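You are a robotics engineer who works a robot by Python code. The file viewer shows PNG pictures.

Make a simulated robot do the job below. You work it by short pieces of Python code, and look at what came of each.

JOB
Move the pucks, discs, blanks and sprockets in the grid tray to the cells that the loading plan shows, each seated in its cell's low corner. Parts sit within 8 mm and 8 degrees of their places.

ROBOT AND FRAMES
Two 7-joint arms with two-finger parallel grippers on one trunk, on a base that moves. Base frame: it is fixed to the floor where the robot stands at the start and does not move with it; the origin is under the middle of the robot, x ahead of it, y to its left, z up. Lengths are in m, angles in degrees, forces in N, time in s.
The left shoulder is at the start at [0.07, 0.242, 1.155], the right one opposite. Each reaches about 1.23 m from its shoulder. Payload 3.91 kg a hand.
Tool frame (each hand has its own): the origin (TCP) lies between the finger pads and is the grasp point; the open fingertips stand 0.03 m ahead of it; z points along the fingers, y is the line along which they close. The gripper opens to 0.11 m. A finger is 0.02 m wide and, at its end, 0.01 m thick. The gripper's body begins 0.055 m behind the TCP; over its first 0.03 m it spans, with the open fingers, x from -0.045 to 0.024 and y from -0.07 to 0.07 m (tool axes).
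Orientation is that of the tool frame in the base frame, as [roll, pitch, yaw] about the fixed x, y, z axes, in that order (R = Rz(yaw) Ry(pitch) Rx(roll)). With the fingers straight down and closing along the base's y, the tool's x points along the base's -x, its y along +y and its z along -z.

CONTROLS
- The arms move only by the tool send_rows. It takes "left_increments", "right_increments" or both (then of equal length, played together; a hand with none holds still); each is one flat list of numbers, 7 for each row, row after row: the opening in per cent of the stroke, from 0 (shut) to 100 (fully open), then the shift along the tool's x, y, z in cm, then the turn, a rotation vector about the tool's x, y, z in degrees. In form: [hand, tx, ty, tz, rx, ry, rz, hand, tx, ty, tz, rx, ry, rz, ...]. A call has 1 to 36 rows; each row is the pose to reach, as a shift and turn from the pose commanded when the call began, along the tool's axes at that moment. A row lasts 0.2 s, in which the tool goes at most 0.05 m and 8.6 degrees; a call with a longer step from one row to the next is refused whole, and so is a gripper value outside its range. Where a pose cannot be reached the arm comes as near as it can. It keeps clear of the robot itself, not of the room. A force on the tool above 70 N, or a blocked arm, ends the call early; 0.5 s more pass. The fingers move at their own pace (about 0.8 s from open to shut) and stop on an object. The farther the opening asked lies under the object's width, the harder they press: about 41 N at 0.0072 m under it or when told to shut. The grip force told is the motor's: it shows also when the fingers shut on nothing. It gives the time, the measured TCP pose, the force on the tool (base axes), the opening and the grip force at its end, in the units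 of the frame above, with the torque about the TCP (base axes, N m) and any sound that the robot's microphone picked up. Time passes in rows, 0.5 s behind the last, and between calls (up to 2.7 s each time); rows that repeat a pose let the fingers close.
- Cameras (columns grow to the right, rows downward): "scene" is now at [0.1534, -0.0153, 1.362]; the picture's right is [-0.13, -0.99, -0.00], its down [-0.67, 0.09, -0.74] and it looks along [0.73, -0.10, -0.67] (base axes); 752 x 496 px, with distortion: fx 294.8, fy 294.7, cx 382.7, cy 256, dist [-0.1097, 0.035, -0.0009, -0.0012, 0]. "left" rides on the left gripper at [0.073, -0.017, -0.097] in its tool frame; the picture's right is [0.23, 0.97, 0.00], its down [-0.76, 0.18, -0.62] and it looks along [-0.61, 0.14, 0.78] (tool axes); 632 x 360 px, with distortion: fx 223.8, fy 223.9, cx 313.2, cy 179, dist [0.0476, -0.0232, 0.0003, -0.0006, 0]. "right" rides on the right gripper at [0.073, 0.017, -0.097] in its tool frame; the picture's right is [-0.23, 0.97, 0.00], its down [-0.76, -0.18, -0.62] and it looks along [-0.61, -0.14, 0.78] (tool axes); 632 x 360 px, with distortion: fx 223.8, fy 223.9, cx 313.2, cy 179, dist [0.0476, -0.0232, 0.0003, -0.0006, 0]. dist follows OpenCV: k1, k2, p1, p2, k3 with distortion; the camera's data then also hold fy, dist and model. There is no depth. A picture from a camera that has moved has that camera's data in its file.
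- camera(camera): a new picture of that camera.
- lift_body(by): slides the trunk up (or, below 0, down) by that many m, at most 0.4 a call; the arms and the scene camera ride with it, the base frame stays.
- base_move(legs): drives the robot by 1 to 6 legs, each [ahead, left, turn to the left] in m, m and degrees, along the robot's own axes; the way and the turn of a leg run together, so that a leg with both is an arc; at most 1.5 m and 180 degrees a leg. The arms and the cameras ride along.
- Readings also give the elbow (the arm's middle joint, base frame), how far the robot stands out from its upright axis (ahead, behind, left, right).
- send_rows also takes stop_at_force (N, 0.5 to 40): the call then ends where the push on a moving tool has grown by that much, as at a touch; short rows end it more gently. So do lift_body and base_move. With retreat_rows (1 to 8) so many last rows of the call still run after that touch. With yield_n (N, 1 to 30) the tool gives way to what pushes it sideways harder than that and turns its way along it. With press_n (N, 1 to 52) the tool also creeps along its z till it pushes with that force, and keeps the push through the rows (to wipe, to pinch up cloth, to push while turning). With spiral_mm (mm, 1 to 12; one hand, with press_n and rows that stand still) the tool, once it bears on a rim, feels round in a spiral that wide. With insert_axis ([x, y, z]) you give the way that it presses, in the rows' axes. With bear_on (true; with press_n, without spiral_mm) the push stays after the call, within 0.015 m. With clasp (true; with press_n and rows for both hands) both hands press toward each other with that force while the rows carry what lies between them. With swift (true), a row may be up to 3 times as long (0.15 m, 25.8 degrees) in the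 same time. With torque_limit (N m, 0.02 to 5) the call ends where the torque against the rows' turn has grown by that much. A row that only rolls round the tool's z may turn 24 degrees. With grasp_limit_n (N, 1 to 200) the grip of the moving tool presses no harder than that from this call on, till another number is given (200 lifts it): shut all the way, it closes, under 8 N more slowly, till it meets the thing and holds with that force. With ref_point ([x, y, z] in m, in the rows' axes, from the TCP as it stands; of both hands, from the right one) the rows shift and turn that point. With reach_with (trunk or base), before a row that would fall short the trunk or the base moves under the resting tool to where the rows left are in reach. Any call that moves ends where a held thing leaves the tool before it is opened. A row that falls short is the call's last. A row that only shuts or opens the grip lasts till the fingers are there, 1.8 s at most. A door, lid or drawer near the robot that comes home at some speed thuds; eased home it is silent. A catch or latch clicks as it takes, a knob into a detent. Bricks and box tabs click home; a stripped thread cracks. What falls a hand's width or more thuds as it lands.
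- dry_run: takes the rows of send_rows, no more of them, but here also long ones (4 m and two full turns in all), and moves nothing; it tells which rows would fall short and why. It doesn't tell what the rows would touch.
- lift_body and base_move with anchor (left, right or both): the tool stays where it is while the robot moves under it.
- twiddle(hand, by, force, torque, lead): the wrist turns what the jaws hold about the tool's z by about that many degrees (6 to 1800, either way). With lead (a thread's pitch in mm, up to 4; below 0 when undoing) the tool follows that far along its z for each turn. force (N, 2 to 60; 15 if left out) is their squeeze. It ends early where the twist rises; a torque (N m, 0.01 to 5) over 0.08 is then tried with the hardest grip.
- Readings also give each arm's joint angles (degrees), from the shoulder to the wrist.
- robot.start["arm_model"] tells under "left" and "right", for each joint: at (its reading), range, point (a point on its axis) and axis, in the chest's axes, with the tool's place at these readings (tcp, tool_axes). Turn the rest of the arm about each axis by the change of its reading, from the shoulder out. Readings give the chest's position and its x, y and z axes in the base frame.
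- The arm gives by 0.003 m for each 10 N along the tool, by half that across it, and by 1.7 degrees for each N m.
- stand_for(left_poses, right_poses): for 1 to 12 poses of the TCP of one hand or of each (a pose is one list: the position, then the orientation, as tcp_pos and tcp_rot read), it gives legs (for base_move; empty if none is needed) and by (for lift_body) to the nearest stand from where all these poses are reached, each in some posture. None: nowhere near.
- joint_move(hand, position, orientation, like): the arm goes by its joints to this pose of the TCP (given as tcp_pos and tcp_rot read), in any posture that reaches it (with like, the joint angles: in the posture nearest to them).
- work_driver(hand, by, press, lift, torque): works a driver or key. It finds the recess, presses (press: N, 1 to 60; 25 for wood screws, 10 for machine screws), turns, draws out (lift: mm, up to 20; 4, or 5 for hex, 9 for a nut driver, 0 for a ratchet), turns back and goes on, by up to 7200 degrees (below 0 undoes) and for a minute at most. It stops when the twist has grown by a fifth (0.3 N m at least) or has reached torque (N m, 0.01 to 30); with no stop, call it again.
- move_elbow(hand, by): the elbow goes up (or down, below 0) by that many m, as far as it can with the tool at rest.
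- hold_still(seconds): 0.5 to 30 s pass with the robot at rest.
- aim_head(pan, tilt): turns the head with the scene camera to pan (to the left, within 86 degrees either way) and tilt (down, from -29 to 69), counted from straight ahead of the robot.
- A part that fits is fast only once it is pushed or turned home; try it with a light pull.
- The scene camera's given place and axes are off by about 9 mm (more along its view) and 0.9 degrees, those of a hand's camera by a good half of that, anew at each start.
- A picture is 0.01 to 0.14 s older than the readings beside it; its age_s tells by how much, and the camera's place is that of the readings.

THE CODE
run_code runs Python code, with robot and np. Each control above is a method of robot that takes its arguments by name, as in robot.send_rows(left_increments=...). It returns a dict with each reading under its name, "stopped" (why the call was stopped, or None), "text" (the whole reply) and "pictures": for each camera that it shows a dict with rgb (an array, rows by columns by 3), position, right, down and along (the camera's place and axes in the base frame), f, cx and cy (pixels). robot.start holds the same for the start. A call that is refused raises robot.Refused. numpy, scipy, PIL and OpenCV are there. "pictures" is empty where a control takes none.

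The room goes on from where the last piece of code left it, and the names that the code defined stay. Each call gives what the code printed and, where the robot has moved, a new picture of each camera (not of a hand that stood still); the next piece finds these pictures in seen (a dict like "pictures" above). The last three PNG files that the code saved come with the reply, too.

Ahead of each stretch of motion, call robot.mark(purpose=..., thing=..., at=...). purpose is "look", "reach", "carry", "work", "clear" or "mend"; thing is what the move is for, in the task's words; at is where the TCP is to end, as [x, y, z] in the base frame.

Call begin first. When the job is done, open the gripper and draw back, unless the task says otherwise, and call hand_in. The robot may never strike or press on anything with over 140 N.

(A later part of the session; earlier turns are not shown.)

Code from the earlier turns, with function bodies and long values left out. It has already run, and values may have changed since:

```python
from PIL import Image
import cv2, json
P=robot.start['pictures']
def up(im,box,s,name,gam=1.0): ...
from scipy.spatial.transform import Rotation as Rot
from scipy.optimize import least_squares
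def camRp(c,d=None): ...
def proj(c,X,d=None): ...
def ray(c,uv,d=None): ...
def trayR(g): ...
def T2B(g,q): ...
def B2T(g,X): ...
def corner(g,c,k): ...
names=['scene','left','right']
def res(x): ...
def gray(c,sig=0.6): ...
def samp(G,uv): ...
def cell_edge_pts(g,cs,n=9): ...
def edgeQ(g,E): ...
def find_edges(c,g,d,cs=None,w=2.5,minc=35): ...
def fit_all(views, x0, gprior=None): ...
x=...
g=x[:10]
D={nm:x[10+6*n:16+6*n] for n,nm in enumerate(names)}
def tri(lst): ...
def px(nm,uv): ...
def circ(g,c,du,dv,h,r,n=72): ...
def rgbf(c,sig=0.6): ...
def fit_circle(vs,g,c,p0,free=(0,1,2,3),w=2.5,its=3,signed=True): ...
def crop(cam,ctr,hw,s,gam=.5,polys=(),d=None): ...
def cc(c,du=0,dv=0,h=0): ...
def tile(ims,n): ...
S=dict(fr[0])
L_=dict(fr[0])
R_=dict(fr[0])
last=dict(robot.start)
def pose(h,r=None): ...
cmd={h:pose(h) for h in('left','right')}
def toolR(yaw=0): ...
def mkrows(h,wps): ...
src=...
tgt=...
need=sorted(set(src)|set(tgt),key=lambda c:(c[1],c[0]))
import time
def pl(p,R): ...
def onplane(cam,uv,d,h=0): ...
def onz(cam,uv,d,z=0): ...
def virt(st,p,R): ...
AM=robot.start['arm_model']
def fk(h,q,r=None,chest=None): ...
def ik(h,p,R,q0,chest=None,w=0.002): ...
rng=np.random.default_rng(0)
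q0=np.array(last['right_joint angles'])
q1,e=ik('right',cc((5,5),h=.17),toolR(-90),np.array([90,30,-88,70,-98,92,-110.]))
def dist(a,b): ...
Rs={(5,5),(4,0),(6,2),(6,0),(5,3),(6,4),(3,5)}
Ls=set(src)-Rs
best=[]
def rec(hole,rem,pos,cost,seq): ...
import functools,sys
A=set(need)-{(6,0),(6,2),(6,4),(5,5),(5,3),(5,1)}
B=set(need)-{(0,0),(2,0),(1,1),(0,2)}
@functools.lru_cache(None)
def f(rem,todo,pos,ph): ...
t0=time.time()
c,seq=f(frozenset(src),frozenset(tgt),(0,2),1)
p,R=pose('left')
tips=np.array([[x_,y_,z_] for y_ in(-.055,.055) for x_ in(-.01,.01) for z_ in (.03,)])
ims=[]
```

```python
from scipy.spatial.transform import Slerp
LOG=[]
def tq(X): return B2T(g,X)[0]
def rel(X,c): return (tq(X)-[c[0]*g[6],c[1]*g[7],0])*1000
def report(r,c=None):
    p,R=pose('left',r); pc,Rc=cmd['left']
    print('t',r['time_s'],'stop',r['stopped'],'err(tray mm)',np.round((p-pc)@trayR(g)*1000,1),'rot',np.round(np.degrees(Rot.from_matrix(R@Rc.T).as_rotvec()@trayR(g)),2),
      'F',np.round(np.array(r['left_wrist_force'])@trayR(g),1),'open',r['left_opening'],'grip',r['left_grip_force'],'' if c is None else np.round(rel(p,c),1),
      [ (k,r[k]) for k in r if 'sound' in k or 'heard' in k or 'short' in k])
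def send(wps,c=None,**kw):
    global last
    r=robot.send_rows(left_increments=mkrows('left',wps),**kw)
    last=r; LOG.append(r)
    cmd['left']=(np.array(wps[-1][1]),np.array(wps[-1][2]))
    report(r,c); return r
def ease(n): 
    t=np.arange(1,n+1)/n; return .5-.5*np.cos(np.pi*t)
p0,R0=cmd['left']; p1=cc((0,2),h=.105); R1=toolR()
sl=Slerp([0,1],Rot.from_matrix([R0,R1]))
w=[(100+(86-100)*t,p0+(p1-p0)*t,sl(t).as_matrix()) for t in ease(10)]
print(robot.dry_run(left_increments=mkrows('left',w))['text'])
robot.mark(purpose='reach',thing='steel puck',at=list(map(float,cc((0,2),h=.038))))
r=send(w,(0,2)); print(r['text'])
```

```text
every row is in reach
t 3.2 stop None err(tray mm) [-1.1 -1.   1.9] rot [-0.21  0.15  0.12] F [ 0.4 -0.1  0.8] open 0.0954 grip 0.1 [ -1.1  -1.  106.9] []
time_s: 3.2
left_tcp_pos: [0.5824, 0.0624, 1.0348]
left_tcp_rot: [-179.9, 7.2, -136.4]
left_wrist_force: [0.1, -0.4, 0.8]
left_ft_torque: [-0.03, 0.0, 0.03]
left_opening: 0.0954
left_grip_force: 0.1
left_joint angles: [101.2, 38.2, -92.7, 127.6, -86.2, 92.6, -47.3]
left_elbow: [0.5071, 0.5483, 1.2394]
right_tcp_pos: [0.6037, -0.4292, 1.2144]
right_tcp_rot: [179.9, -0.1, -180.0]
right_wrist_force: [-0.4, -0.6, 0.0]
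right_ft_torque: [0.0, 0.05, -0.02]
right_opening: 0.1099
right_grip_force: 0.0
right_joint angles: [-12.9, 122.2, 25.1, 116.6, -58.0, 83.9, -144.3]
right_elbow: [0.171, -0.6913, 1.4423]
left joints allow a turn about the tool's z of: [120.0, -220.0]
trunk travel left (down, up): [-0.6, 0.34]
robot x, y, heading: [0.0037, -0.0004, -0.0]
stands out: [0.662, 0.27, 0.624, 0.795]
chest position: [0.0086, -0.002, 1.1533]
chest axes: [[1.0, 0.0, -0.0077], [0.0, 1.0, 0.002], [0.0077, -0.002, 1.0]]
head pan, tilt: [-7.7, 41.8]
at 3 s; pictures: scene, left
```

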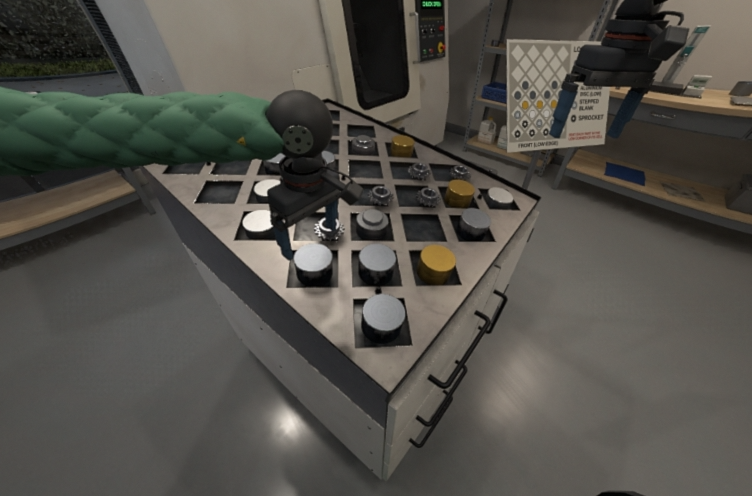

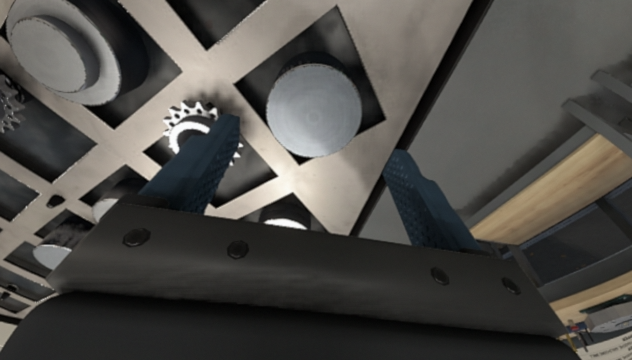

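```python
def snap(nm='left',n=4):
    rs=[robot.camera(camera=nm) for _ in range(n)]
    c=dict(rs[-1]['pictures'][nm]); c['rgb']=np.mean([r['pictures'][nm]['rgb'] for r in rs],0).round().astype(np.uint8)
    return c,rs[-1]
L1,r=snap(); print(r['text']); print(L1['position'],seen['left']['position'],last['pictures'].keys())
VW=[(S,0),(L_,1),(R_,2),(L1,1)]
def refit(VW,x,its=2,w=2.5):
    for it in range(its):
        views=[(c,n,find_edges(c,x[:10],x[10+6*n:16+6*n],w=w if it else w+2.5)) for c,n in VW]
        s2,e=fit_all(views,x); x=s2.x
    k=0;o=[]
    for v in views:
        m=len(v[2][0]); o.append((m,round(float(np.median(np.abs(e[k:k+m]))),2))); k+=m
    print(o); print(x[:3],np.degrees(x[3:6]),x[6:10]); print(x[10:28].reshape(3,6),x[28:])
    return x
x1=refit(VW,x,3)
def tipimg(cam,op,d,tp=None):
    # tool pose from the camera's nominal place
    Rc,pc=camRp(cam); R=Rc@CAMR.T; p=pc-R@CAMP
    ims=[]
    for sg in(-1,1):
        X=np.array([[x_,sg*op/2,.03] for x_ in(-.01,.01)])@R.T+p
        ln=np.vstack([np.linspace(X[0],X[1],10),np.linspace(X[0],X[0]-.03*R[:,2],10),np.linspace(X[1],X[1]-.03*R[:,2],10)])
        ctr=proj(cam,X,d).mean(0)+[0,10]; print('origin',int(ctr[0]-35),int(ctr[1]-35))
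        ims.append(crop(cam,ctr,35,10,.6,[(ln,(255,0,0))],d))
    return ims
p,R=pose('left',robot.start); Rc,pc=camRp(P['left']); CAMR=R.T@Rc; CAMP=R.T@(pc-p); print(CAMP,CAMR)
p,R=pose('left'); Rc,pc=camRp(L1); print(R.T@(pc-p),R.T@Rc)
Image.fromarray(tile(tipimg(L_,.11,x1[16:22])+tipimg(L1,.0954,x1[16:22]),2)).save('z.png')
up(L1['rgb'],(0,0,420,240),4,'l.png',0.7)
```

```text
taken
[ 0.5313 -0.0087  1.1237] [ 0.5313 -0.0087  1.1237] dict_keys([])
[(955, 0.1), (535, 0.12), (408, 0.13), (199, 0.24)]
[ 0.4636 -0.0568  0.9096] [-46.4556   7.1448  -0.5126] [0.0902 0.0902 0.0705 0.0704]
[[-0.0031  0.0011  0.0048 -0.009   0.0081 -0.0156]
 [-0.0032 -0.0001  0.0015 -0.0005 -0.008  -0.0029]
 [ 0.0022 -0.0003 -0.0035 -0.0005  0.0031 -0.0055]] [0.1759 0.1673 0.1992]
[ 0.0745 -0.0166 -0.0971] [[ 0.2263 -0.7625 -0.6061]
 [ 0.9741  0.1772  0.1407]
 [ 0.0001 -0.6223  0.7828]]
[ 0.0742 -0.0164 -0.099 ] [[ 0.229  -0.7625 -0.6051]
 [ 0.9734  0.1797  0.142 ]
 [ 0.0004 -0.6215  0.7834]]
origin 196 105
origin 363 139
origin 209 108
origin 352 137
at 3 s; pictures: z.png, l.png
```

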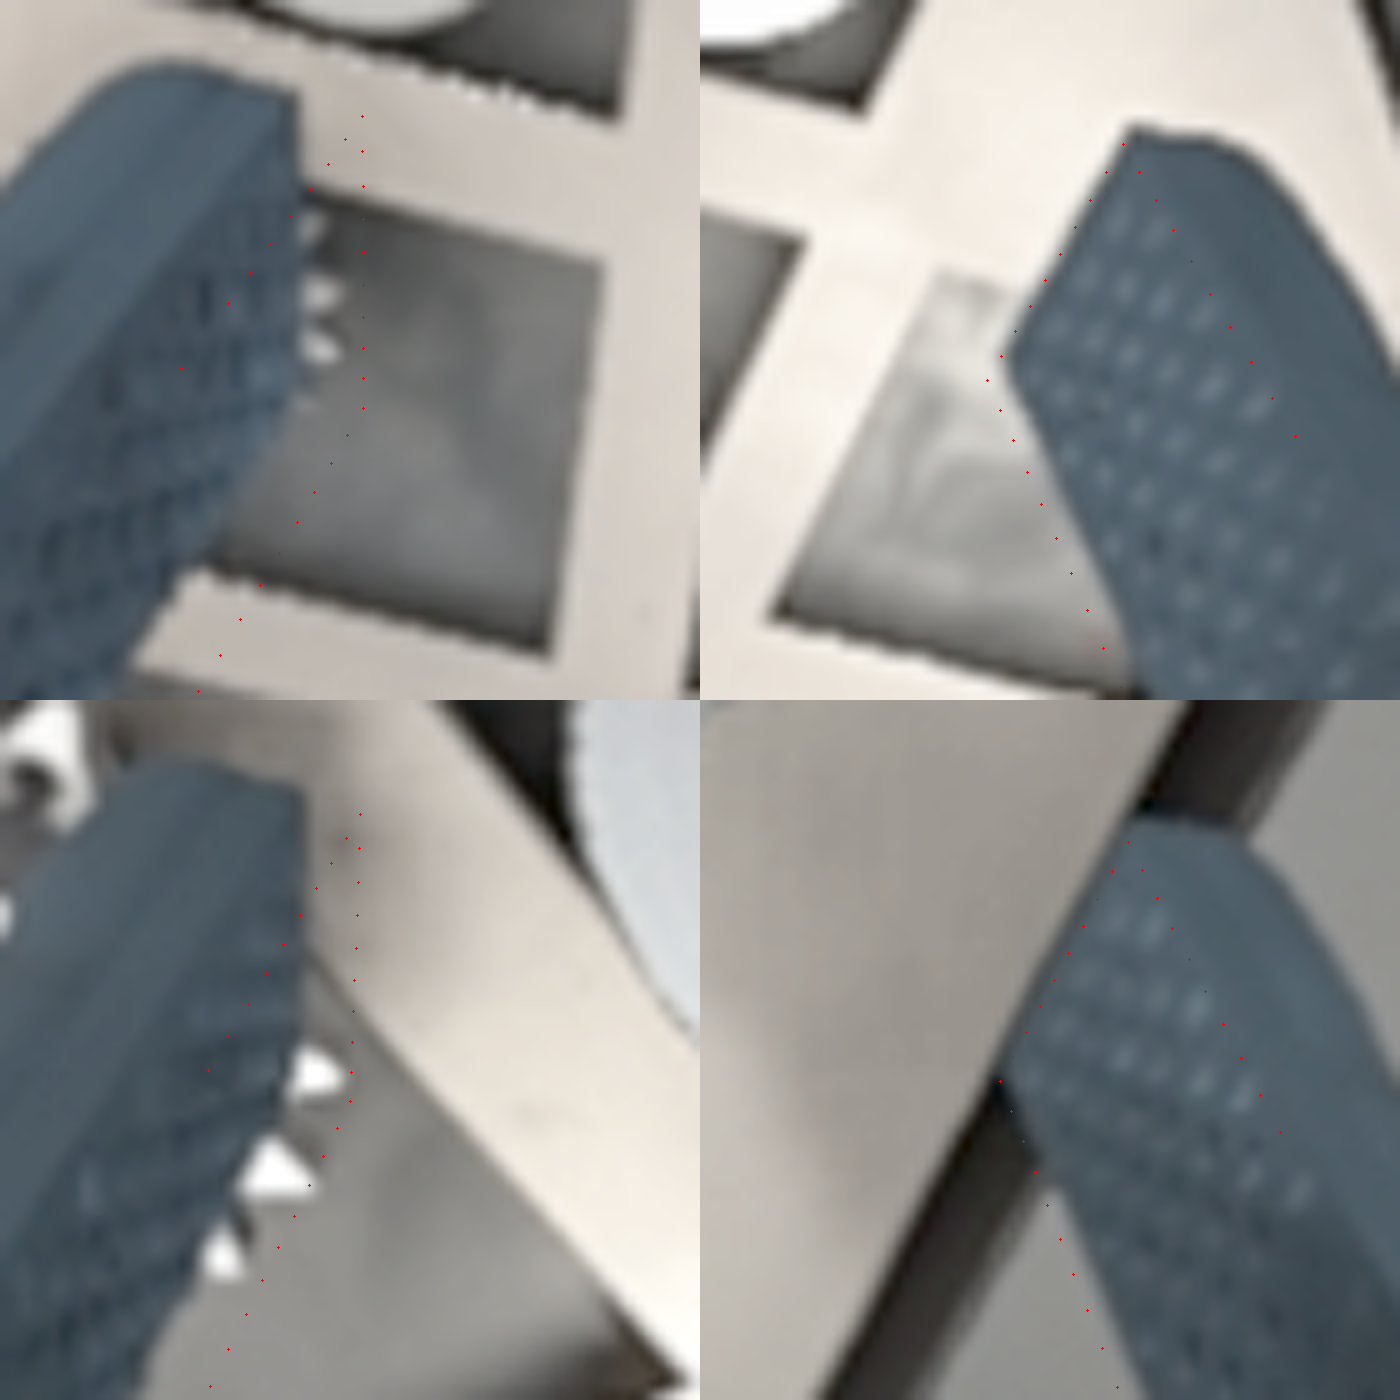

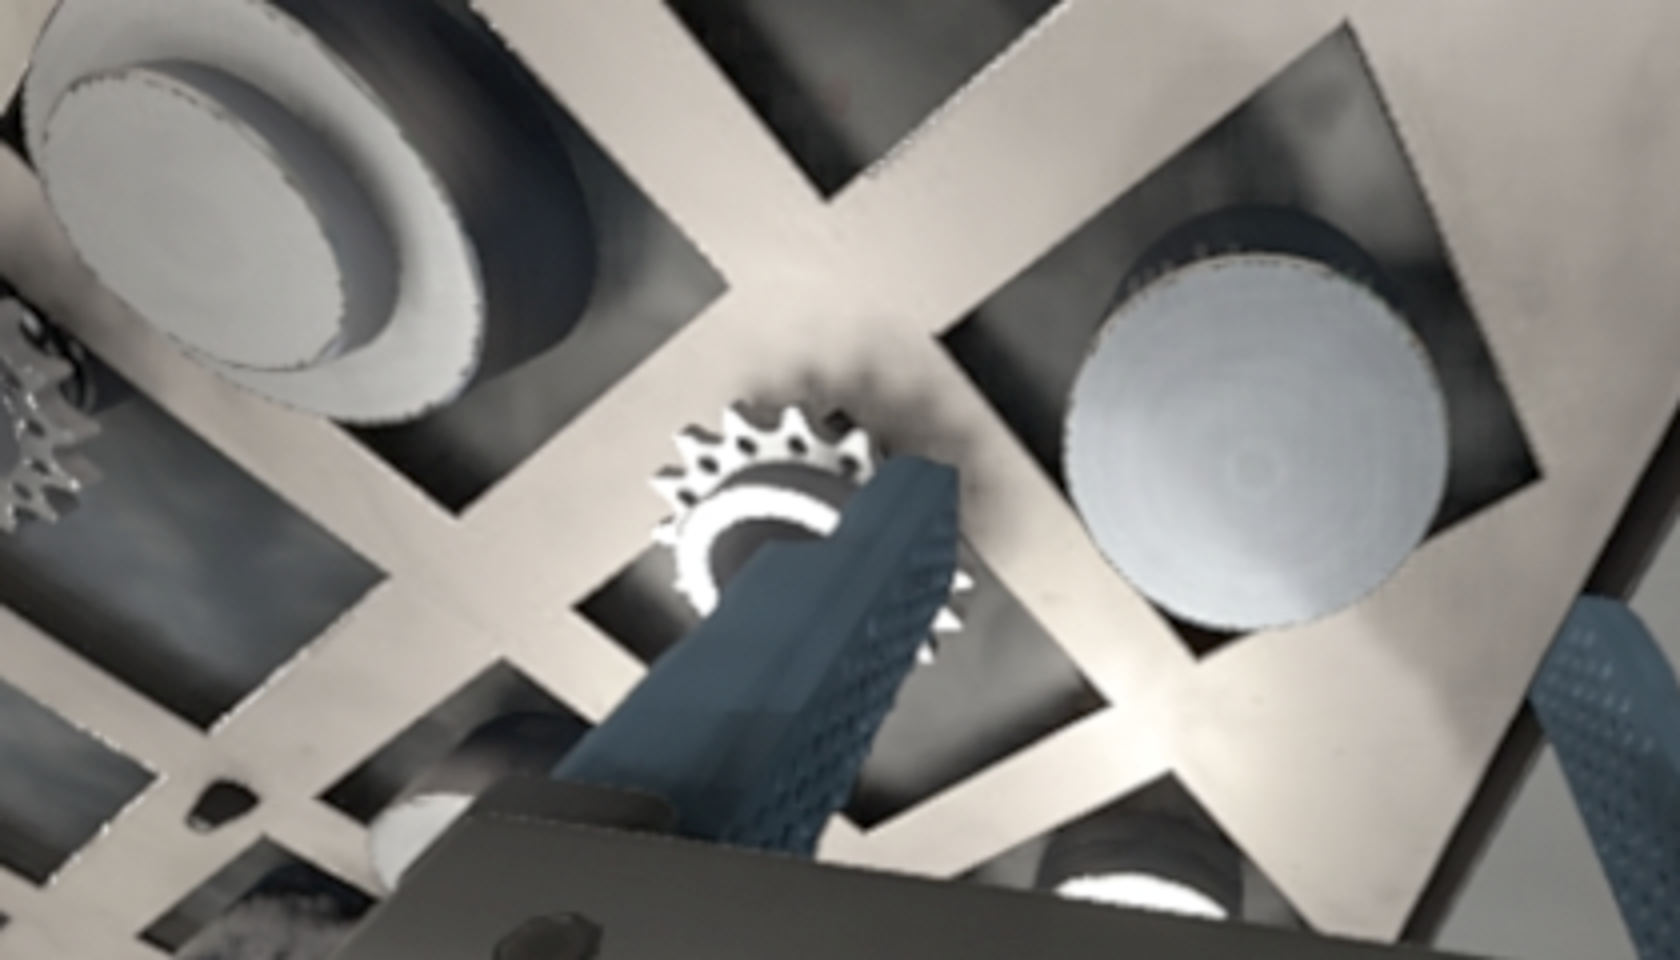

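```python
CAMP=np.array([0.073,-0.017,-0.097])
TIPS=[(.11,-1,1,(225.4,114.2)),(.11,-1,-1,(225.8,141.0)),(.11,1,1,(405.6,150.9)),(.11,1,-1,(392.8,174.0)),
      (.0954,-1,1,(239.2,116.5)),(.0954,-1,-1,(238.5,144.0)),(.0954,1,1,(394.8,148.3)),(.0954,1,-1,(381.8,172.5))]
TC=dict(L_); TC.update(position=CAMP,right=CAMR[:,0],down=CAMR[:,1],along=CAMR[:,2])
def viewfit(c,g,d,cs=None,its=3,bias=0.2):
    """pose of one picture against the grid alone: returns offset d and edge points"""
    d=np.array(d,float); d0=d.copy()
    for it in range(its):
        E,U,N=find_edges(c,g,d,cs,w=[6,3,2.2,2.2][it]); Q=T2B(g,edgeQ(g,E)[0])
        s=least_squares(lambda y:np.r_[((proj(c,Q,y)-U)*N).sum(1)-bias,(y-d0)/[.01,.01,.01,.02,.02,.02]*.3],d,loss='cauchy',f_scale=.4,x_scale=.01); d=s.x
    e=s.fun[:-6]; ok=np.abs(e)<.9
    return d,(E[ok],U[ok],N[ok]),np.median(np.abs(e))
def bundle(VS,x,usetips=True,fixshape=False):
    # VS: dicts c,n,ed,dv
    nv=len(VS); y0=np.r_[x[:31],np.zeros(6*nv)]
    def r(y):
        g=y[:10]; out=[]
        for k,v in enumerate(VS):
            n=v['n']; dv=y[31+6*k:37+6*k]; E,U,N=v['ed']
            out.append((((proj(v['c'],T2B(g,edgeQ(g,E)[0]),y[10+6*n:16+6*n]+dv)-U)*N).sum(1)-y[28+n])/0.6)
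            out.append(dv[:3]/v.get('sp',.0008)); out.append(dv[3:]/np.radians(.12))
        for n in range(3):
            s=1 if n==0 else .55; d=y[10+6*n:16+6*n]
            out+=[d[:3]/(np.array([.006,.006,.010])*s),d[3:]/(np.radians(0.6)*s)]
        out.append(y[28:31]/.3); out.append([(y[6]-y[7])/.0001,(y[8]-y[9])/.0001])
        if usetips:
            X=np.array([[sx*.0094,sy*op/2,.03] for op,sy,sx,uv in TIPS])
            out.append(((proj(TC,X,y[16:22])-np.array([t[3] for t in TIPS]))/1.2).ravel())
        return np.concatenate(out)
    s=least_squares(r,y0,x_scale=np.r_[np.ones(28)*.01,1,1,1,np.ones(6*nv)*.01])
    y=s.x; sd=np.sqrt(np.diag(np.linalg.inv(s.jac.T@s.jac)))
    print(y[:3],np.degrees(y[3:6]),y[6:10]*1000,'sd',sd[:3]*1000,np.degrees(sd[3:6]))
    print(y[10:28].reshape(3,6)*1000,y[28:31]); 
    if nv<9: print(np.round(y[31:].reshape(-1,6)*1000,1))
    if usetips: print('tips',np.round(s.fun[-2*len(TIPS):]*1.2,1))
    return y[:31]
VS=[]
for c,n in VW:
    d,ed,e=viewfit(c,x1[:10],x1[10+6*n:16+6*n]); VS.append(dict(c=c,n=n,ed=ed)); print(len(ed[0]),e)
xa=bundle(VS,x1,False); xb=bundle(VS,x1,True)
```

```text
938 0.10760268411718601
524 0.11326144801299837
401 0.13017280995403246
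194 0.19552610090775147
[ 0.4639 -0.0557  0.9087] [-46.5087   7.1839  -0.3378] [90.4018 90.365  70.5999 70.5652] sd [1.926  1.7607 3.1937] [0.206  0.1578 0.1676]
[[ -3.4201   0.3442   4.575  -10.5011   7.0083 -13.0611]
 [ -3.3977   0.5235   2.3577  -0.1821  -6.3712  -0.8303]
 [  1.5016  -0.0305  -2.0334   1.5139   3.6732  -3.3861]] [0.1791 0.1684 0.1859]
[[-0.1  0.   0.  -0.4  0.3 -0.5]
 [-0.4  0.1 -0.3  0.2  0.7 -0.5]
 [ 0.1 -0.  -0.   0.2  0.5 -0.4]
 [ 0.2 -0.1  0.3 -0.2 -1.6  0.3]]
[ 0.4636 -0.0533  0.9054] [-46.5407   7.1325  -0.2207] [90.5403 90.4986 70.7068 70.6714] sd [1.0532 0.965  1.6381] [0.1756 0.1417 0.1473]
[[ -5.6101   1.8658   5.7124 -12.5657   6.862  -12.4645]
 [ -1.6109  -0.0567   5.747    0.8847  -5.3015   0.5947]
 [  3.0159  -1.7534   0.3747   3.4745   3.7508  -2.9973]] [0.1793 0.1687 0.1858]
[[-0.1  0.   0.  -0.5  0.3 -0.5]
 [-0.2 -0.  -0.8  0.9  0.5 -0.8]
 [ 0.2 -0.1  0.   0.5  0.5 -0.4]
 [-0.4 -0.2  0.5 -0.5 -1.5  0.6]]
tips [ 0.4 -1.1  0.6  1.  -0.2  0.1 -0.6  0.2  0.  -0.5  0.1  0.4 -0.2  0.5  0.4 -0.2]
at 3 s; pictures: none, as the robot has not moved
```

```python
x=xb; g=x[:10].copy(); D={nm:x[10+6*n:16+6*n] for n,nm in enumerate(names)}
VV={}
for k,(c,n) in zip('slrm',VW): VV[k]=(c,viewfit(c,g,x[10+6*n:16+6*n],bias=.18)[0])
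for k,c,p0,vv in [('st',(4,0),(0,0,.033,.0365),'slr'),('st',(0,2),(0,0,.033,.0365),'slm'),('al',(6,0),(0,0,.015,.0365),'slr'),('al',(0,4),(0,0,.015,.0365),'slm'),
  ('br',(5,1),(0,0,.035,.0365),'slr'),('sh',(2,2),(0,0,.022,.0365),'slrm'),('boss',(2,2),(0,0,.033,.021),'slrm'),
  ('sp',(1,3),(0,-.043,.033,.022),'slm'),('sp',(3,3),(0,-.043,.033,.022),'sr'),('sp',(6,2),(0,-.043,.033,.022),'slr'),('st',(2,6),(0,0,.033,.0365),'sl')]:
    o=fit_circle([VV[a] for a in vv],g,c,p0); print(k,c,np.round(o[0]*1000,1),o[1:])
c,d=VV['m']
o=fit_circle([VV['m']],g,(2,2),(0,0,-.016,.0365),free=(2,),signed=False); print('bottom',o)
ims=[crop(c,proj(c,cc((2,2),h=.01),d)[0],85,5,.5,[(circ(g,(2,2),0,0,h,.0365),col) for h,col in((.022,(255,0,0)),(-.012,(0,255,0)),(-.02,(0,255,255)))],d),
 crop(c,proj(c,cc((1,3),dv=-.043,h=.02),d)[0],53,8,.6,[(circ(g,(1,3),0,-.043,h,r_),col) for h,r_,col in((.033,.022,(255,0,0)),(.021,.022,(255,0,255)),(.021,.0365,(0,255,0)),(.008,.0365,(0,255,255)))],d)]
ims[1]=cv2.resize(ims[1],(850,850))
c,d=VV['r']
ims.append(cv2.resize(crop(c,proj(c,cc((3,3),dv=-.043,h=.02),d)[0],35,12,1.2,[(circ(g,(3,3),0,-.043,h,r_),col) for h,r_,col in((.033,.022,(255,0,0)),(.021,.0365,(0,255,0)),(.008,.0365,(0,255,255)))],d),(850,850)))
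c,d=VV['s']
ims.append(cv2.resize(crop(c,proj(c,cc((1,3),dv=-.043,h=.02),d)[0],24,18,.8,[(circ(g,(1,3),0,-.043,h,r_),col) for h,r_,col in((.033,.022,(255,0,0)),(.021,.0365,(0,255,0)),(.008,.0365,(0,255,255)))],d),(850,850)))
Image.fromarray(tile(ims,2)).save('z.png')
```

```text
st (4, 0) [ 0.1 -0.8 33.9 36.6] (154, np.float64(0.2546928424167009))
st (0, 2) [ 0.1 -1.6 34.5 36.7] (172, np.float64(0.180096017836524))
al (6, 0) [ 0.5  0.4 14.3 36.9] (216, np.float64(0.14895488692688647))
al (0, 4) [ 0.3  0.3 14.4 36.9] (164, np.float64(0.10047849283347215))
br (5, 1) [ 0.3 -0.2 34.6 36.7] (167, np.float64(0.13768411205766284))
sh (2, 2) [ 0.3 -0.8 22.3 36.6] (249, np.float64(0.18649575777333519))
boss (2, 2) [ 0.6 -0.6 33.3 22.2] (219, np.float64(0.2954153500207908))
sp (1, 3) [  0.2 -42.7  32.3  21.8] (164, np.float64(0.2420736889807832))
sp (3, 3) [ -0.1 -42.   32.3  22.6] (124, np.float64(0.15036429749698463))
sp (6, 2) [  1.3 -42.3  32.   22.7] (181, np.float64(0.22706406057967804))
st (2, 6) [-0.4 -3.9 35.2 36. ] (122, np.float64(0.17973901070013507))
bottom (array([ 0.    ,  0.    , -0.0139,  0.0365]), 12, np.float64(0.4155486114974013))
at 3 s; pictures: z.png
```

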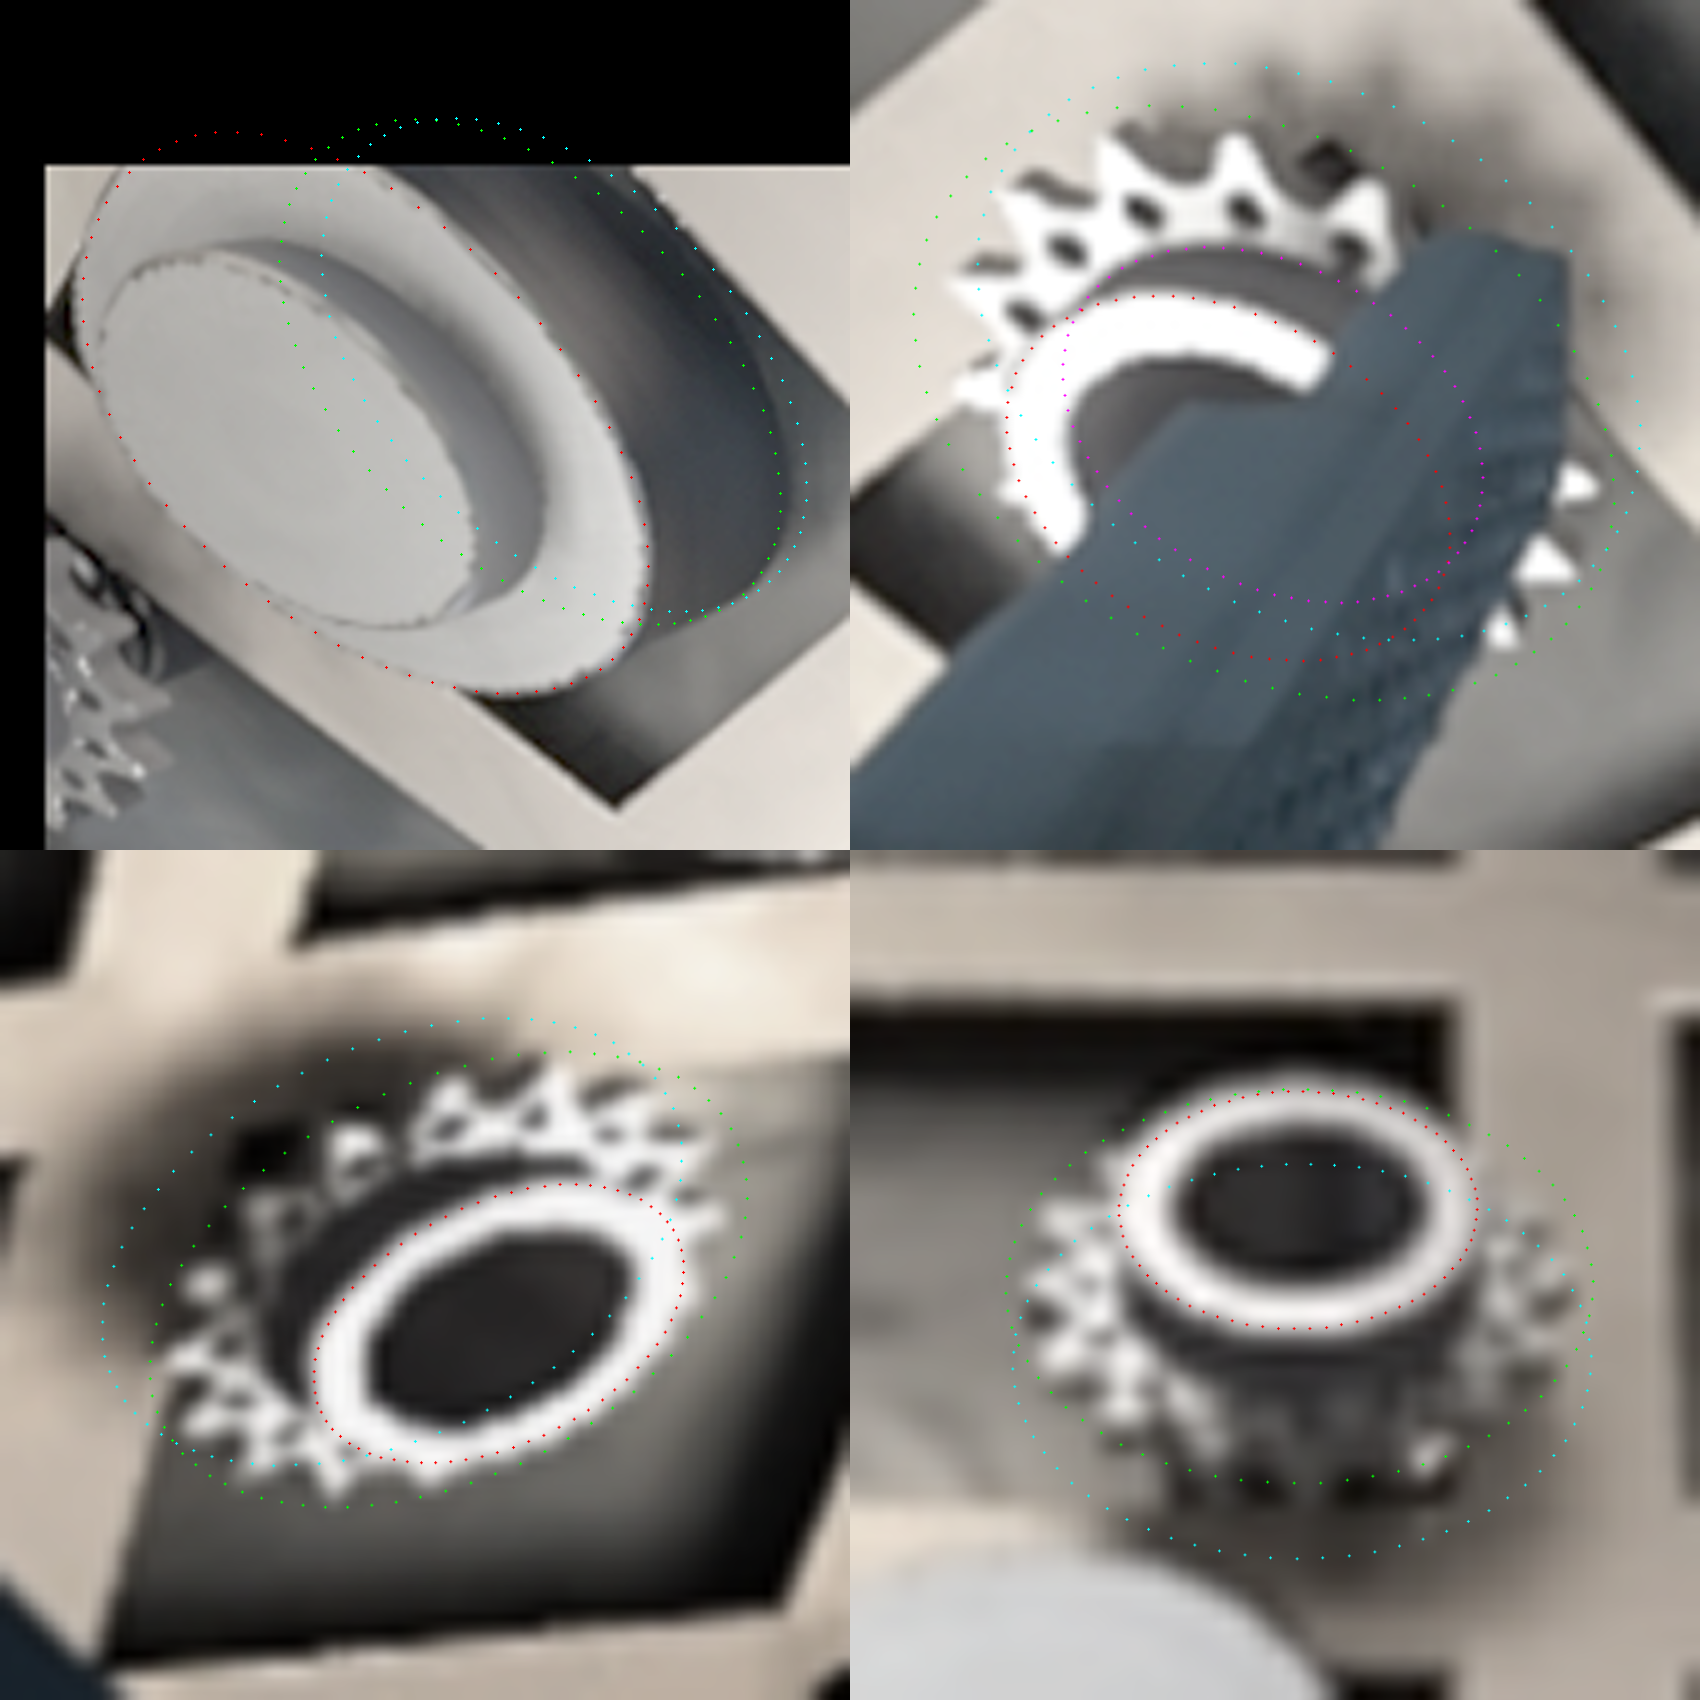

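```python
def vis(cam,pr=True):
    d,ed,e=viewfit(cam,g,x[16:22],bias=.18,its=4)
    Rc,pc=camRp(cam,d); Rm,pm=camRp(TC,x[16:22])
    R=Rc@Rm.T; p=pc-R@pm
    if pr: print('vis n',len(ed[0]),'e %.2f'%e,'-cmd',np.round((p-cmd['left'][0])@trayR(g)*1000,1),np.round(np.degrees(Rot.from_matrix(R@cmd['left'][1].T).as_rotvec()@trayR(g)),2),
        '-read',np.round((p-pose('left')[0])@trayR(g)*1000,1),np.round(np.degrees(Rot.from_matrix(R@pose('left')[1].T).as_rotvec()@trayR(g)),2))
    return p,R,d,ed
p,R,d,ed=vis(L1); print(rel(p,(0,2)))
cmd['left']=(p,R)
p0,R0=cmd['left']; p1=cc((0,2),dv=-.0005,h=.038); R1=toolR()
sl=Slerp([0,1],Rot.from_matrix([R0,R1]))
w=[(86,p0+(p1-p0)*t,sl(t).as_matrix()) for t in ease(5)]+[(86,p1,R1),(0,p1,R1)]
robot.mark(purpose='reach',thing='steel puck',at=list(map(float,p1)))
r=send(w,(0,2)); print(r['text'])
L2,_=snap(); o=vis(L2); print(rel(o[0],(0,2)))
```

```text
vis n 193 e 0.21 -cmd [-1.5 -2.   3.3] [-0.24  0.05  0.19] -read [-0.3 -1.   1.4] [-0.03 -0.09  0.07]
[ -2.1398  -1.3809 109.25  ]
t 5.6 stop None err(tray mm) [-1.1 -0.5 -0.8] rot [ 0.17  0.18 -0.36] F [1.  1.1 0.2] open 0.0748 grip 41.2 [-1.1 -1.  37.2] []
time_s: 5.6
left_tcp_pos: [0.589, 0.0673, 0.9647]
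left_tcp_rot: [-180.0, 7.3, -136.9]
left_wrist_force: [1.5, 0.0, 0.3]
left_mean force: [-0.33, -0.22, 0.42]
left_ft_torque: [0.28, 0.33, -0.02]
left_opening: 0.0748
left_grip_force: 41.2
left_joint angles: [96.9, 38.5, -96.8, 127.5, -93.2, 89.5, -48.1]
left_elbow: [0.5141, 0.55, 1.2033]
right_tcp_pos: [0.6037, -0.4294, 1.2143]
right_tcp_rot: [179.9, -0.1, -180.0]
right_wrist_force: [0.3, -0.8, 0.6]
right_mean force: [-0.19, -0.1, -0.11]
right_ft_torque: [0.01, 0.0, -0.02]
right_opening: 0.1099
right_grip_force: 0.2
right_joint angles: [-12.8, 122.3, 25.2, 116.5, -57.9, 84.1, -144.3]
right_elbow: [0.1706, -0.6901, 1.4415]
left joints allow a turn about the tool's z of: [120.0, -220.0]
trunk travel left (down, up): [-0.6, 0.34]
robot x, y, heading: [0.0037, -0.0004, -0.0]
stands out: [0.662, 0.27, 0.63, 0.795]
chest position: [0.0089, -0.0027, 1.1529]
chest axes: [[1.0, 0.0, -0.0077], [0.0001, 1.0, 0.0021], [0.0077, -0.0021, 1.0]]
head pan, tilt: [-7.7, 41.8]
vis n 74 e 0.19 -cmd [-0.3  0.3 -0.6] [ 0.15 -0.05 -0.39] -read [0.8 0.9 0.2] [-0.02 -0.22 -0.03]
[-0.2707 -0.1541 37.4315]
at 6 s; pictures: scene, left
```

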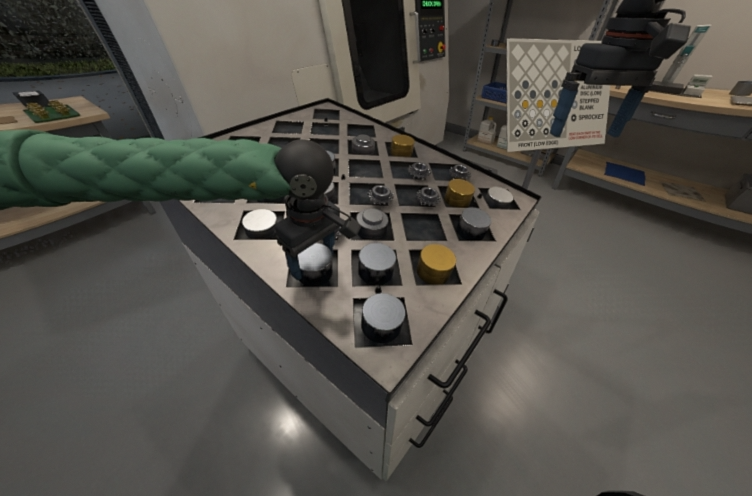

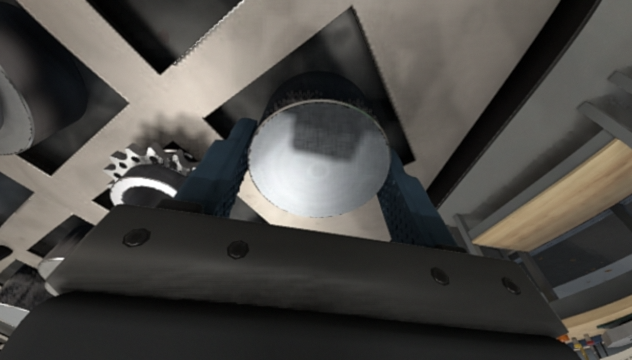

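```python
def smooth_path(pts,rad,vmax=.042,acc=.014,v0=0.,v1=0.,vcorner=.032):
    pts=[np.array(p,float) for p in pts]
    Pd=[pts[0]]; lim=[vmax]
    for k in range(1,len(pts)-1):
        a,b,c=pts[k-1],pts[k],pts[k+1]
        la,lc=np.linalg.norm(a-b),np.linalg.norm(c-b)
        r_=rad[k-1] if np.ndim(rad) else rad
        ra=min(r_,la*(1 if k==1 else .5)*.999); rc=min(r_,lc*(1 if k==len(pts)-2 else .5)*.999)
        s_=b+(a-b)/la*ra; e_=b+(c-b)/lc*rc
        for t in np.linspace(0,1,60)[1:]: Pd.append(Pd[-1]+(s_-Pd[-1])/(60-round(t*59))); lim.append(vmax)
        for t in np.linspace(0,1,40)[1:]: Pd.append((1-t)**2*s_+2*t*(1-t)*b+t*t*e_); lim.append(vcorner)
    st=Pd[-1].copy()
    for t in np.linspace(0,1,60)[1:]: Pd.append(st+(pts[-1]-st)*t); lim.append(vmax)
    Pd=np.array(Pd); ds=np.linalg.norm(np.diff(Pd,axis=0),axis=1); keep=np.r_[True,ds>1e-8]
    Pd=Pd[keep]; v=np.array(lim)[keep]; ds=np.linalg.norm(np.diff(Pd,axis=0),axis=1)
    v[0]=v0; v[-1]=v1
    for k in range(1,len(v)): v[k]=min(v[k],np.sqrt(v[k-1]**2+2*acc*ds[k-1]))
    for k in range(len(v)-2,-1,-1): v[k]=min(v[k],np.sqrt(v[k+1]**2+2*acc*ds[k]))
    T=np.r_[0,np.cumsum(2*ds/(v[1:]+v[:-1]+1e-9))]; n=int(np.ceil(T[-1]))
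    ts=np.arange(1,n+1)/n*T[-1]
    return np.stack([np.interp(ts,T,Pd[:,k]) for k in range(3)],1)
def nrm(): return trayR(g)[:,2]
HG=.038
p0=cmd['left'][0]; R1=toolR(); T_=(4,4)
pa=cc(T_,dv=-.009,h=HG+.035)
pp=smooth_path([p0,p0+nrm()*.082,cc(T_,dv=-.009,h=HG+.082),pa],.036)
w=[(0,p,R1) for p in pp]+[(0,pa,R1)]*2
print(len(w),robot.dry_run(left_increments=mkrows('left',w))['text'])
robot.mark(purpose='carry',thing='steel puck',at=list(map(float,cc(T_,dv=-.0177,h=HG))))
r=send(w,T_); print(r['left_mean force'],r['left_ft_torque'],r['left_joint angles'],r['chest position'])
L3,_=snap(); o=vis(L3); print(rel(o[0],T_))
```

```text
18 every row is in reach
t 10.2 stop None err(tray mm) [ 0.5 -0.4 -1.5] rot [ 0.17  0.08 -0.36] F [ -0.2  -1.3 -16.9] open 0.0748 grip 41.2 [ 0.5 -9.4 71.5] []
[-0.32, -0.24, -16.98] [-0.01, -0.01, -0.01] [96.6, 9.0, -93.9, 63.4, -90.6, 90.6, -82.7] [0.0124, -0.0044, 1.153]
vis n 138 e 0.17 -cmd [-0.9 -1.2  2.1] [ 0.19 -0.09 -0.3 ] -read [-1.5 -0.7  3.6] [ 0.02 -0.17  0.06]
[ -0.9453 -10.1701  75.0555]
at 10 s; pictures: scene, left
```

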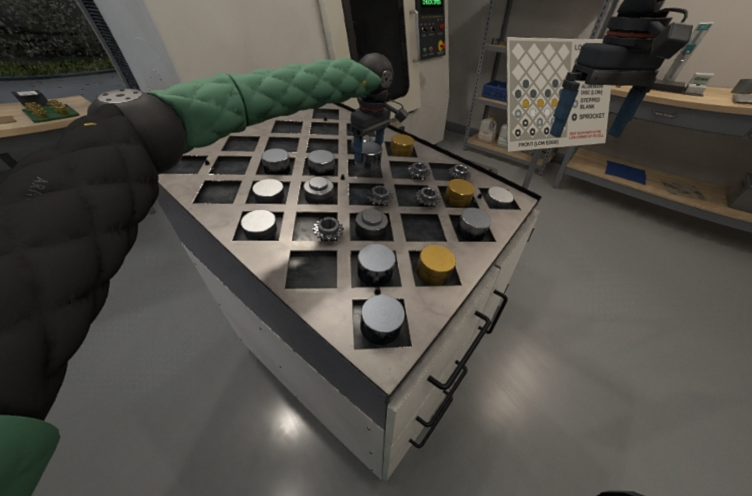

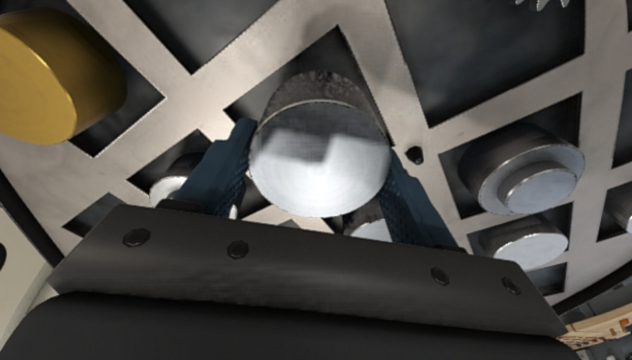

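```python
def addview(c,sp=.0008):
    d,ed,e=viewfit(c,g,x[16:22],bias=.18,its=4); VS.append(dict(c=c,n=1,ed=ed,sp=sp))
addview(L2); addview(L3)
xn=bundle(VS,x)
def part_in(cam,d,c,p0,free=(0,1,2)):
    return fit_circle([(cam,d)],g,c,p0,free=free,w=3.5,its=4,signed=False)
for cam,c in((L2,(0,2)),(L3,(4,4))):
    p,R,d,ed=vis(cam,False); t=rel(p,c)/1000
    o=part_in(cam,d,c,(t[0],t[1],t[2]-.003,.037)); print(np.round((o[0][:3]-t)*1000,1),o[1:])
Image.fromarray(tile([crop(c_,(318,150),100,4,.7) for c_ in(L2,L3)],2)).save('z.png')
```

```text
[ 0.4621 -0.0535  0.9038] [-46.6062   6.9993  -0.0944] [90.9927 90.9522 71.0249 70.993 ] sd [0.7232 0.7551 0.9735] [0.1095 0.1124 0.0989]
[[ -5.6713   1.689    3.5281 -15.5911   7.7291 -12.214 ]
 [ -1.4836   0.3548   5.848    3.7496  -6.1457   2.0195]
 [  1.1616  -1.4325   0.386    6.0985   2.6804  -2.7915]] [0.1725 0.1677 0.1743]
[[-0.1  0.   0.  -0.6  0.3 -0.5]
 [-0.2  0.2 -0.7  0.9  1.2 -1.2]
 [ 0.1 -0.1  0.   0.8  0.4 -0.4]
 [-0.1 -1.1  0.8 -0.8  0.2  1.4]
 [-0.2  0.5 -0.2 -0.  -0.7 -0.8]
 [ 0.1  0.4 -0.1  0.6 -1.8  0.8]]
tips [ 0.3 -1.   0.5  1.1 -0.2 -0.  -0.5  0.1 -0.1 -0.5  0.1  0.5 -0.2  0.4  0.4 -0.3]
[-0.4 -1.6 -4.5] (57, np.float64(0.22729919795054068))
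[-0.5 -0.3 -4.5] (65, np.float64(0.26817248236393154))
at 10 s; pictures: z.png
```

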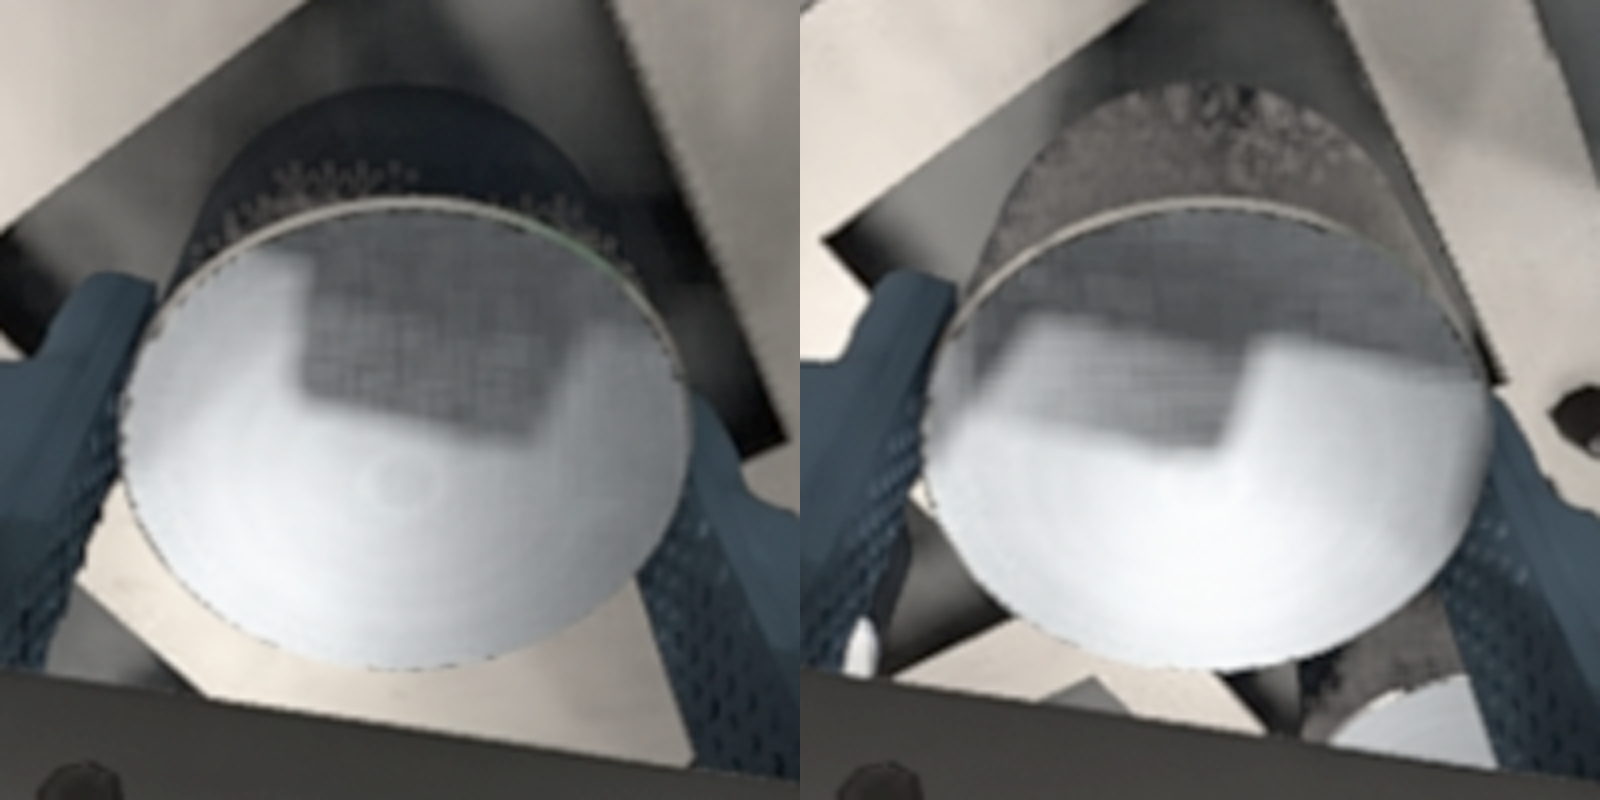

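```python
x=xn; g=x[:10].copy()
p2=vis(L2,False)[0]; print('pick',rel(p2,(0,2)))
p,R,d,ed=vis(L3); print(rel(p,T_))
cmd['left']=(p,R); R1=toolR(); hp=rel(p2,(0,2))[2]/1000
st=[(-.009,.031),(-.009,.026),(-.009,.021),(-.009,.016),(-.009,.011),(-.0095,.007),(-.011,.004),(-.013,.002),(-.015,.0015),(-.0165,.0015),(-.018,.0015),(-.0192,.0015),(-.0204,.0015),(-.0216,.0015)]
w=[(0,cc(T_,dv=a,h=hp+b),R1) for a,b in st]
r=send(w,T_,stop_at_force=8); print(r['text'][:600])
L4,_=snap(); o=vis(L4); print(rel(o[0],T_))
```

```text
pick [-0.1077 -0.5858 38.0865]
vis n 138 e 0.17 -cmd [ 0.7 -1.5 -0.1] [ 0.22  0.05 -0.26] -read [ 0.2 -1.1  1.4] [ 0.05 -0.03  0.09]
[ -0.8236 -10.6786  75.9091]
t 13.5 stop stopped in row 14 (left hand): the force on the tool changed by as much as was asked; the commanded pose now lies on the row's line, as far along as the tool got err(tray mm) [-0.2  5.5 -0.5] rot [ 0.3  -0.48  0.2 ] F [  3.7   1.  -15.8] open 0.0748 grip 41.3 [ -0.2 -16.1  39.1] []
time_s: 13.5
left_tcp_pos: [0.9593, -0.084, 0.9856]
left_tcp_rot: [-179.4, 7.3, -136.4]
left_wrist_force: [4.7, -0.7, -15.6]
left_ft_torque: [-0.06, -0.12, 0.02]
left_opening: 0.0748
left_grip_force: 41.3
left_joint angles: [94.6, 9.2, -94.7, 64.1, -91.8, 88.3, -81.5]
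left_elbow: [0.6082, 0.2916, 1.1947]
right_tcp_pos: [0.6029, -0.4282, 1.2143]
right_tcp_rot: [179.9, -0.1, -180.0]
right_wrist_force: [-0.5, 0.1, 0.0]
right_ft_torque: [0.0, 0.0, 0.0]
right_opening: 0.1099
right_grip_force: 0.2
right_joint angles: [-12.3, 122.1, 25.1, 117.1, -58.0, 84.1, -143.8]
right_elbow: [0.1678, -0.6911, 1.4
vis n 105 e 0.19 -cmd [-0.1  5.1 -0.4] [ 0.21 -0.42  0.28] -read [ 0.  -0.5  0.1] [-0.09  0.06  0.08]
[ -0.1248 -16.5327  39.2122]
at 14 s; pictures: scene, left
```

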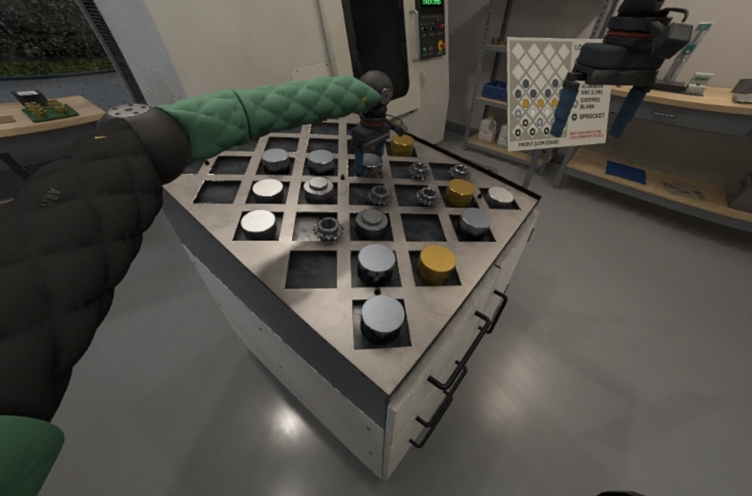

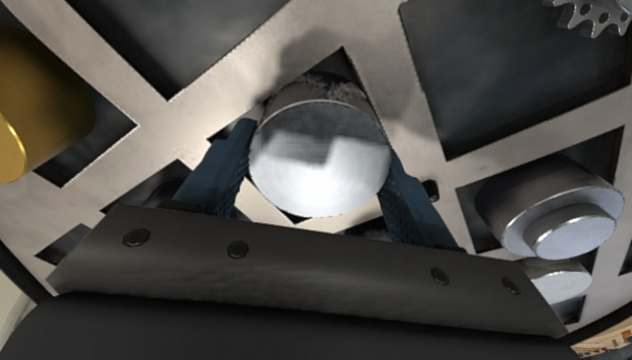

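```python
addview(L4)
cmd['left']=(o[0],o[1]); Rh=o[1]
pe=cc(T_,du=.0003,dv=-.0172,h=hp-.0007)
w=[(0,pe,Rh),(0,pe,Rh),(86,pe,Rh)]
robot.mark(purpose='clear',thing='steel puck',at=list(map(float,pe)))
r=send(w,T_)
L5,_=snap(); o=vis(L5); print(rel(o[0],T_))
q=part_in(L5,o[2],T_,(0,-.0177,.035,.037)); print(np.round(q[0]*1000,1),q[1:])
Image.fromarray(crop(L5,(318,130),130,4,.7,[(circ(g,T_,0,-.018,h,.0375),col) for h,col in((.034,(255,0,0)),(0,(0,255,0)))],o[2])).save('z.png')
```

```text
t 14.8 stop None err(tray mm) [-0.   1.  -0.4] rot [-0.21  0.44 -0.08] F [-0.4 -0.1 -0.1] open 0.0947 grip 0.1 [  0.3 -16.2  37. ] []
vis n 98 e 0.20 -cmd [-0.4 -0.8  0.4] [-0.16  0.42 -0.07] -read [-0.3 -1.8  0.8] [ 0.06 -0.02  0.01]
[ -0.0572 -17.9665  37.7666]
[ -0.3 -17.   34.4  37. ] (54, np.float64(0.4639528176238839))
at 15 s; pictures: scene, left, z.png
```

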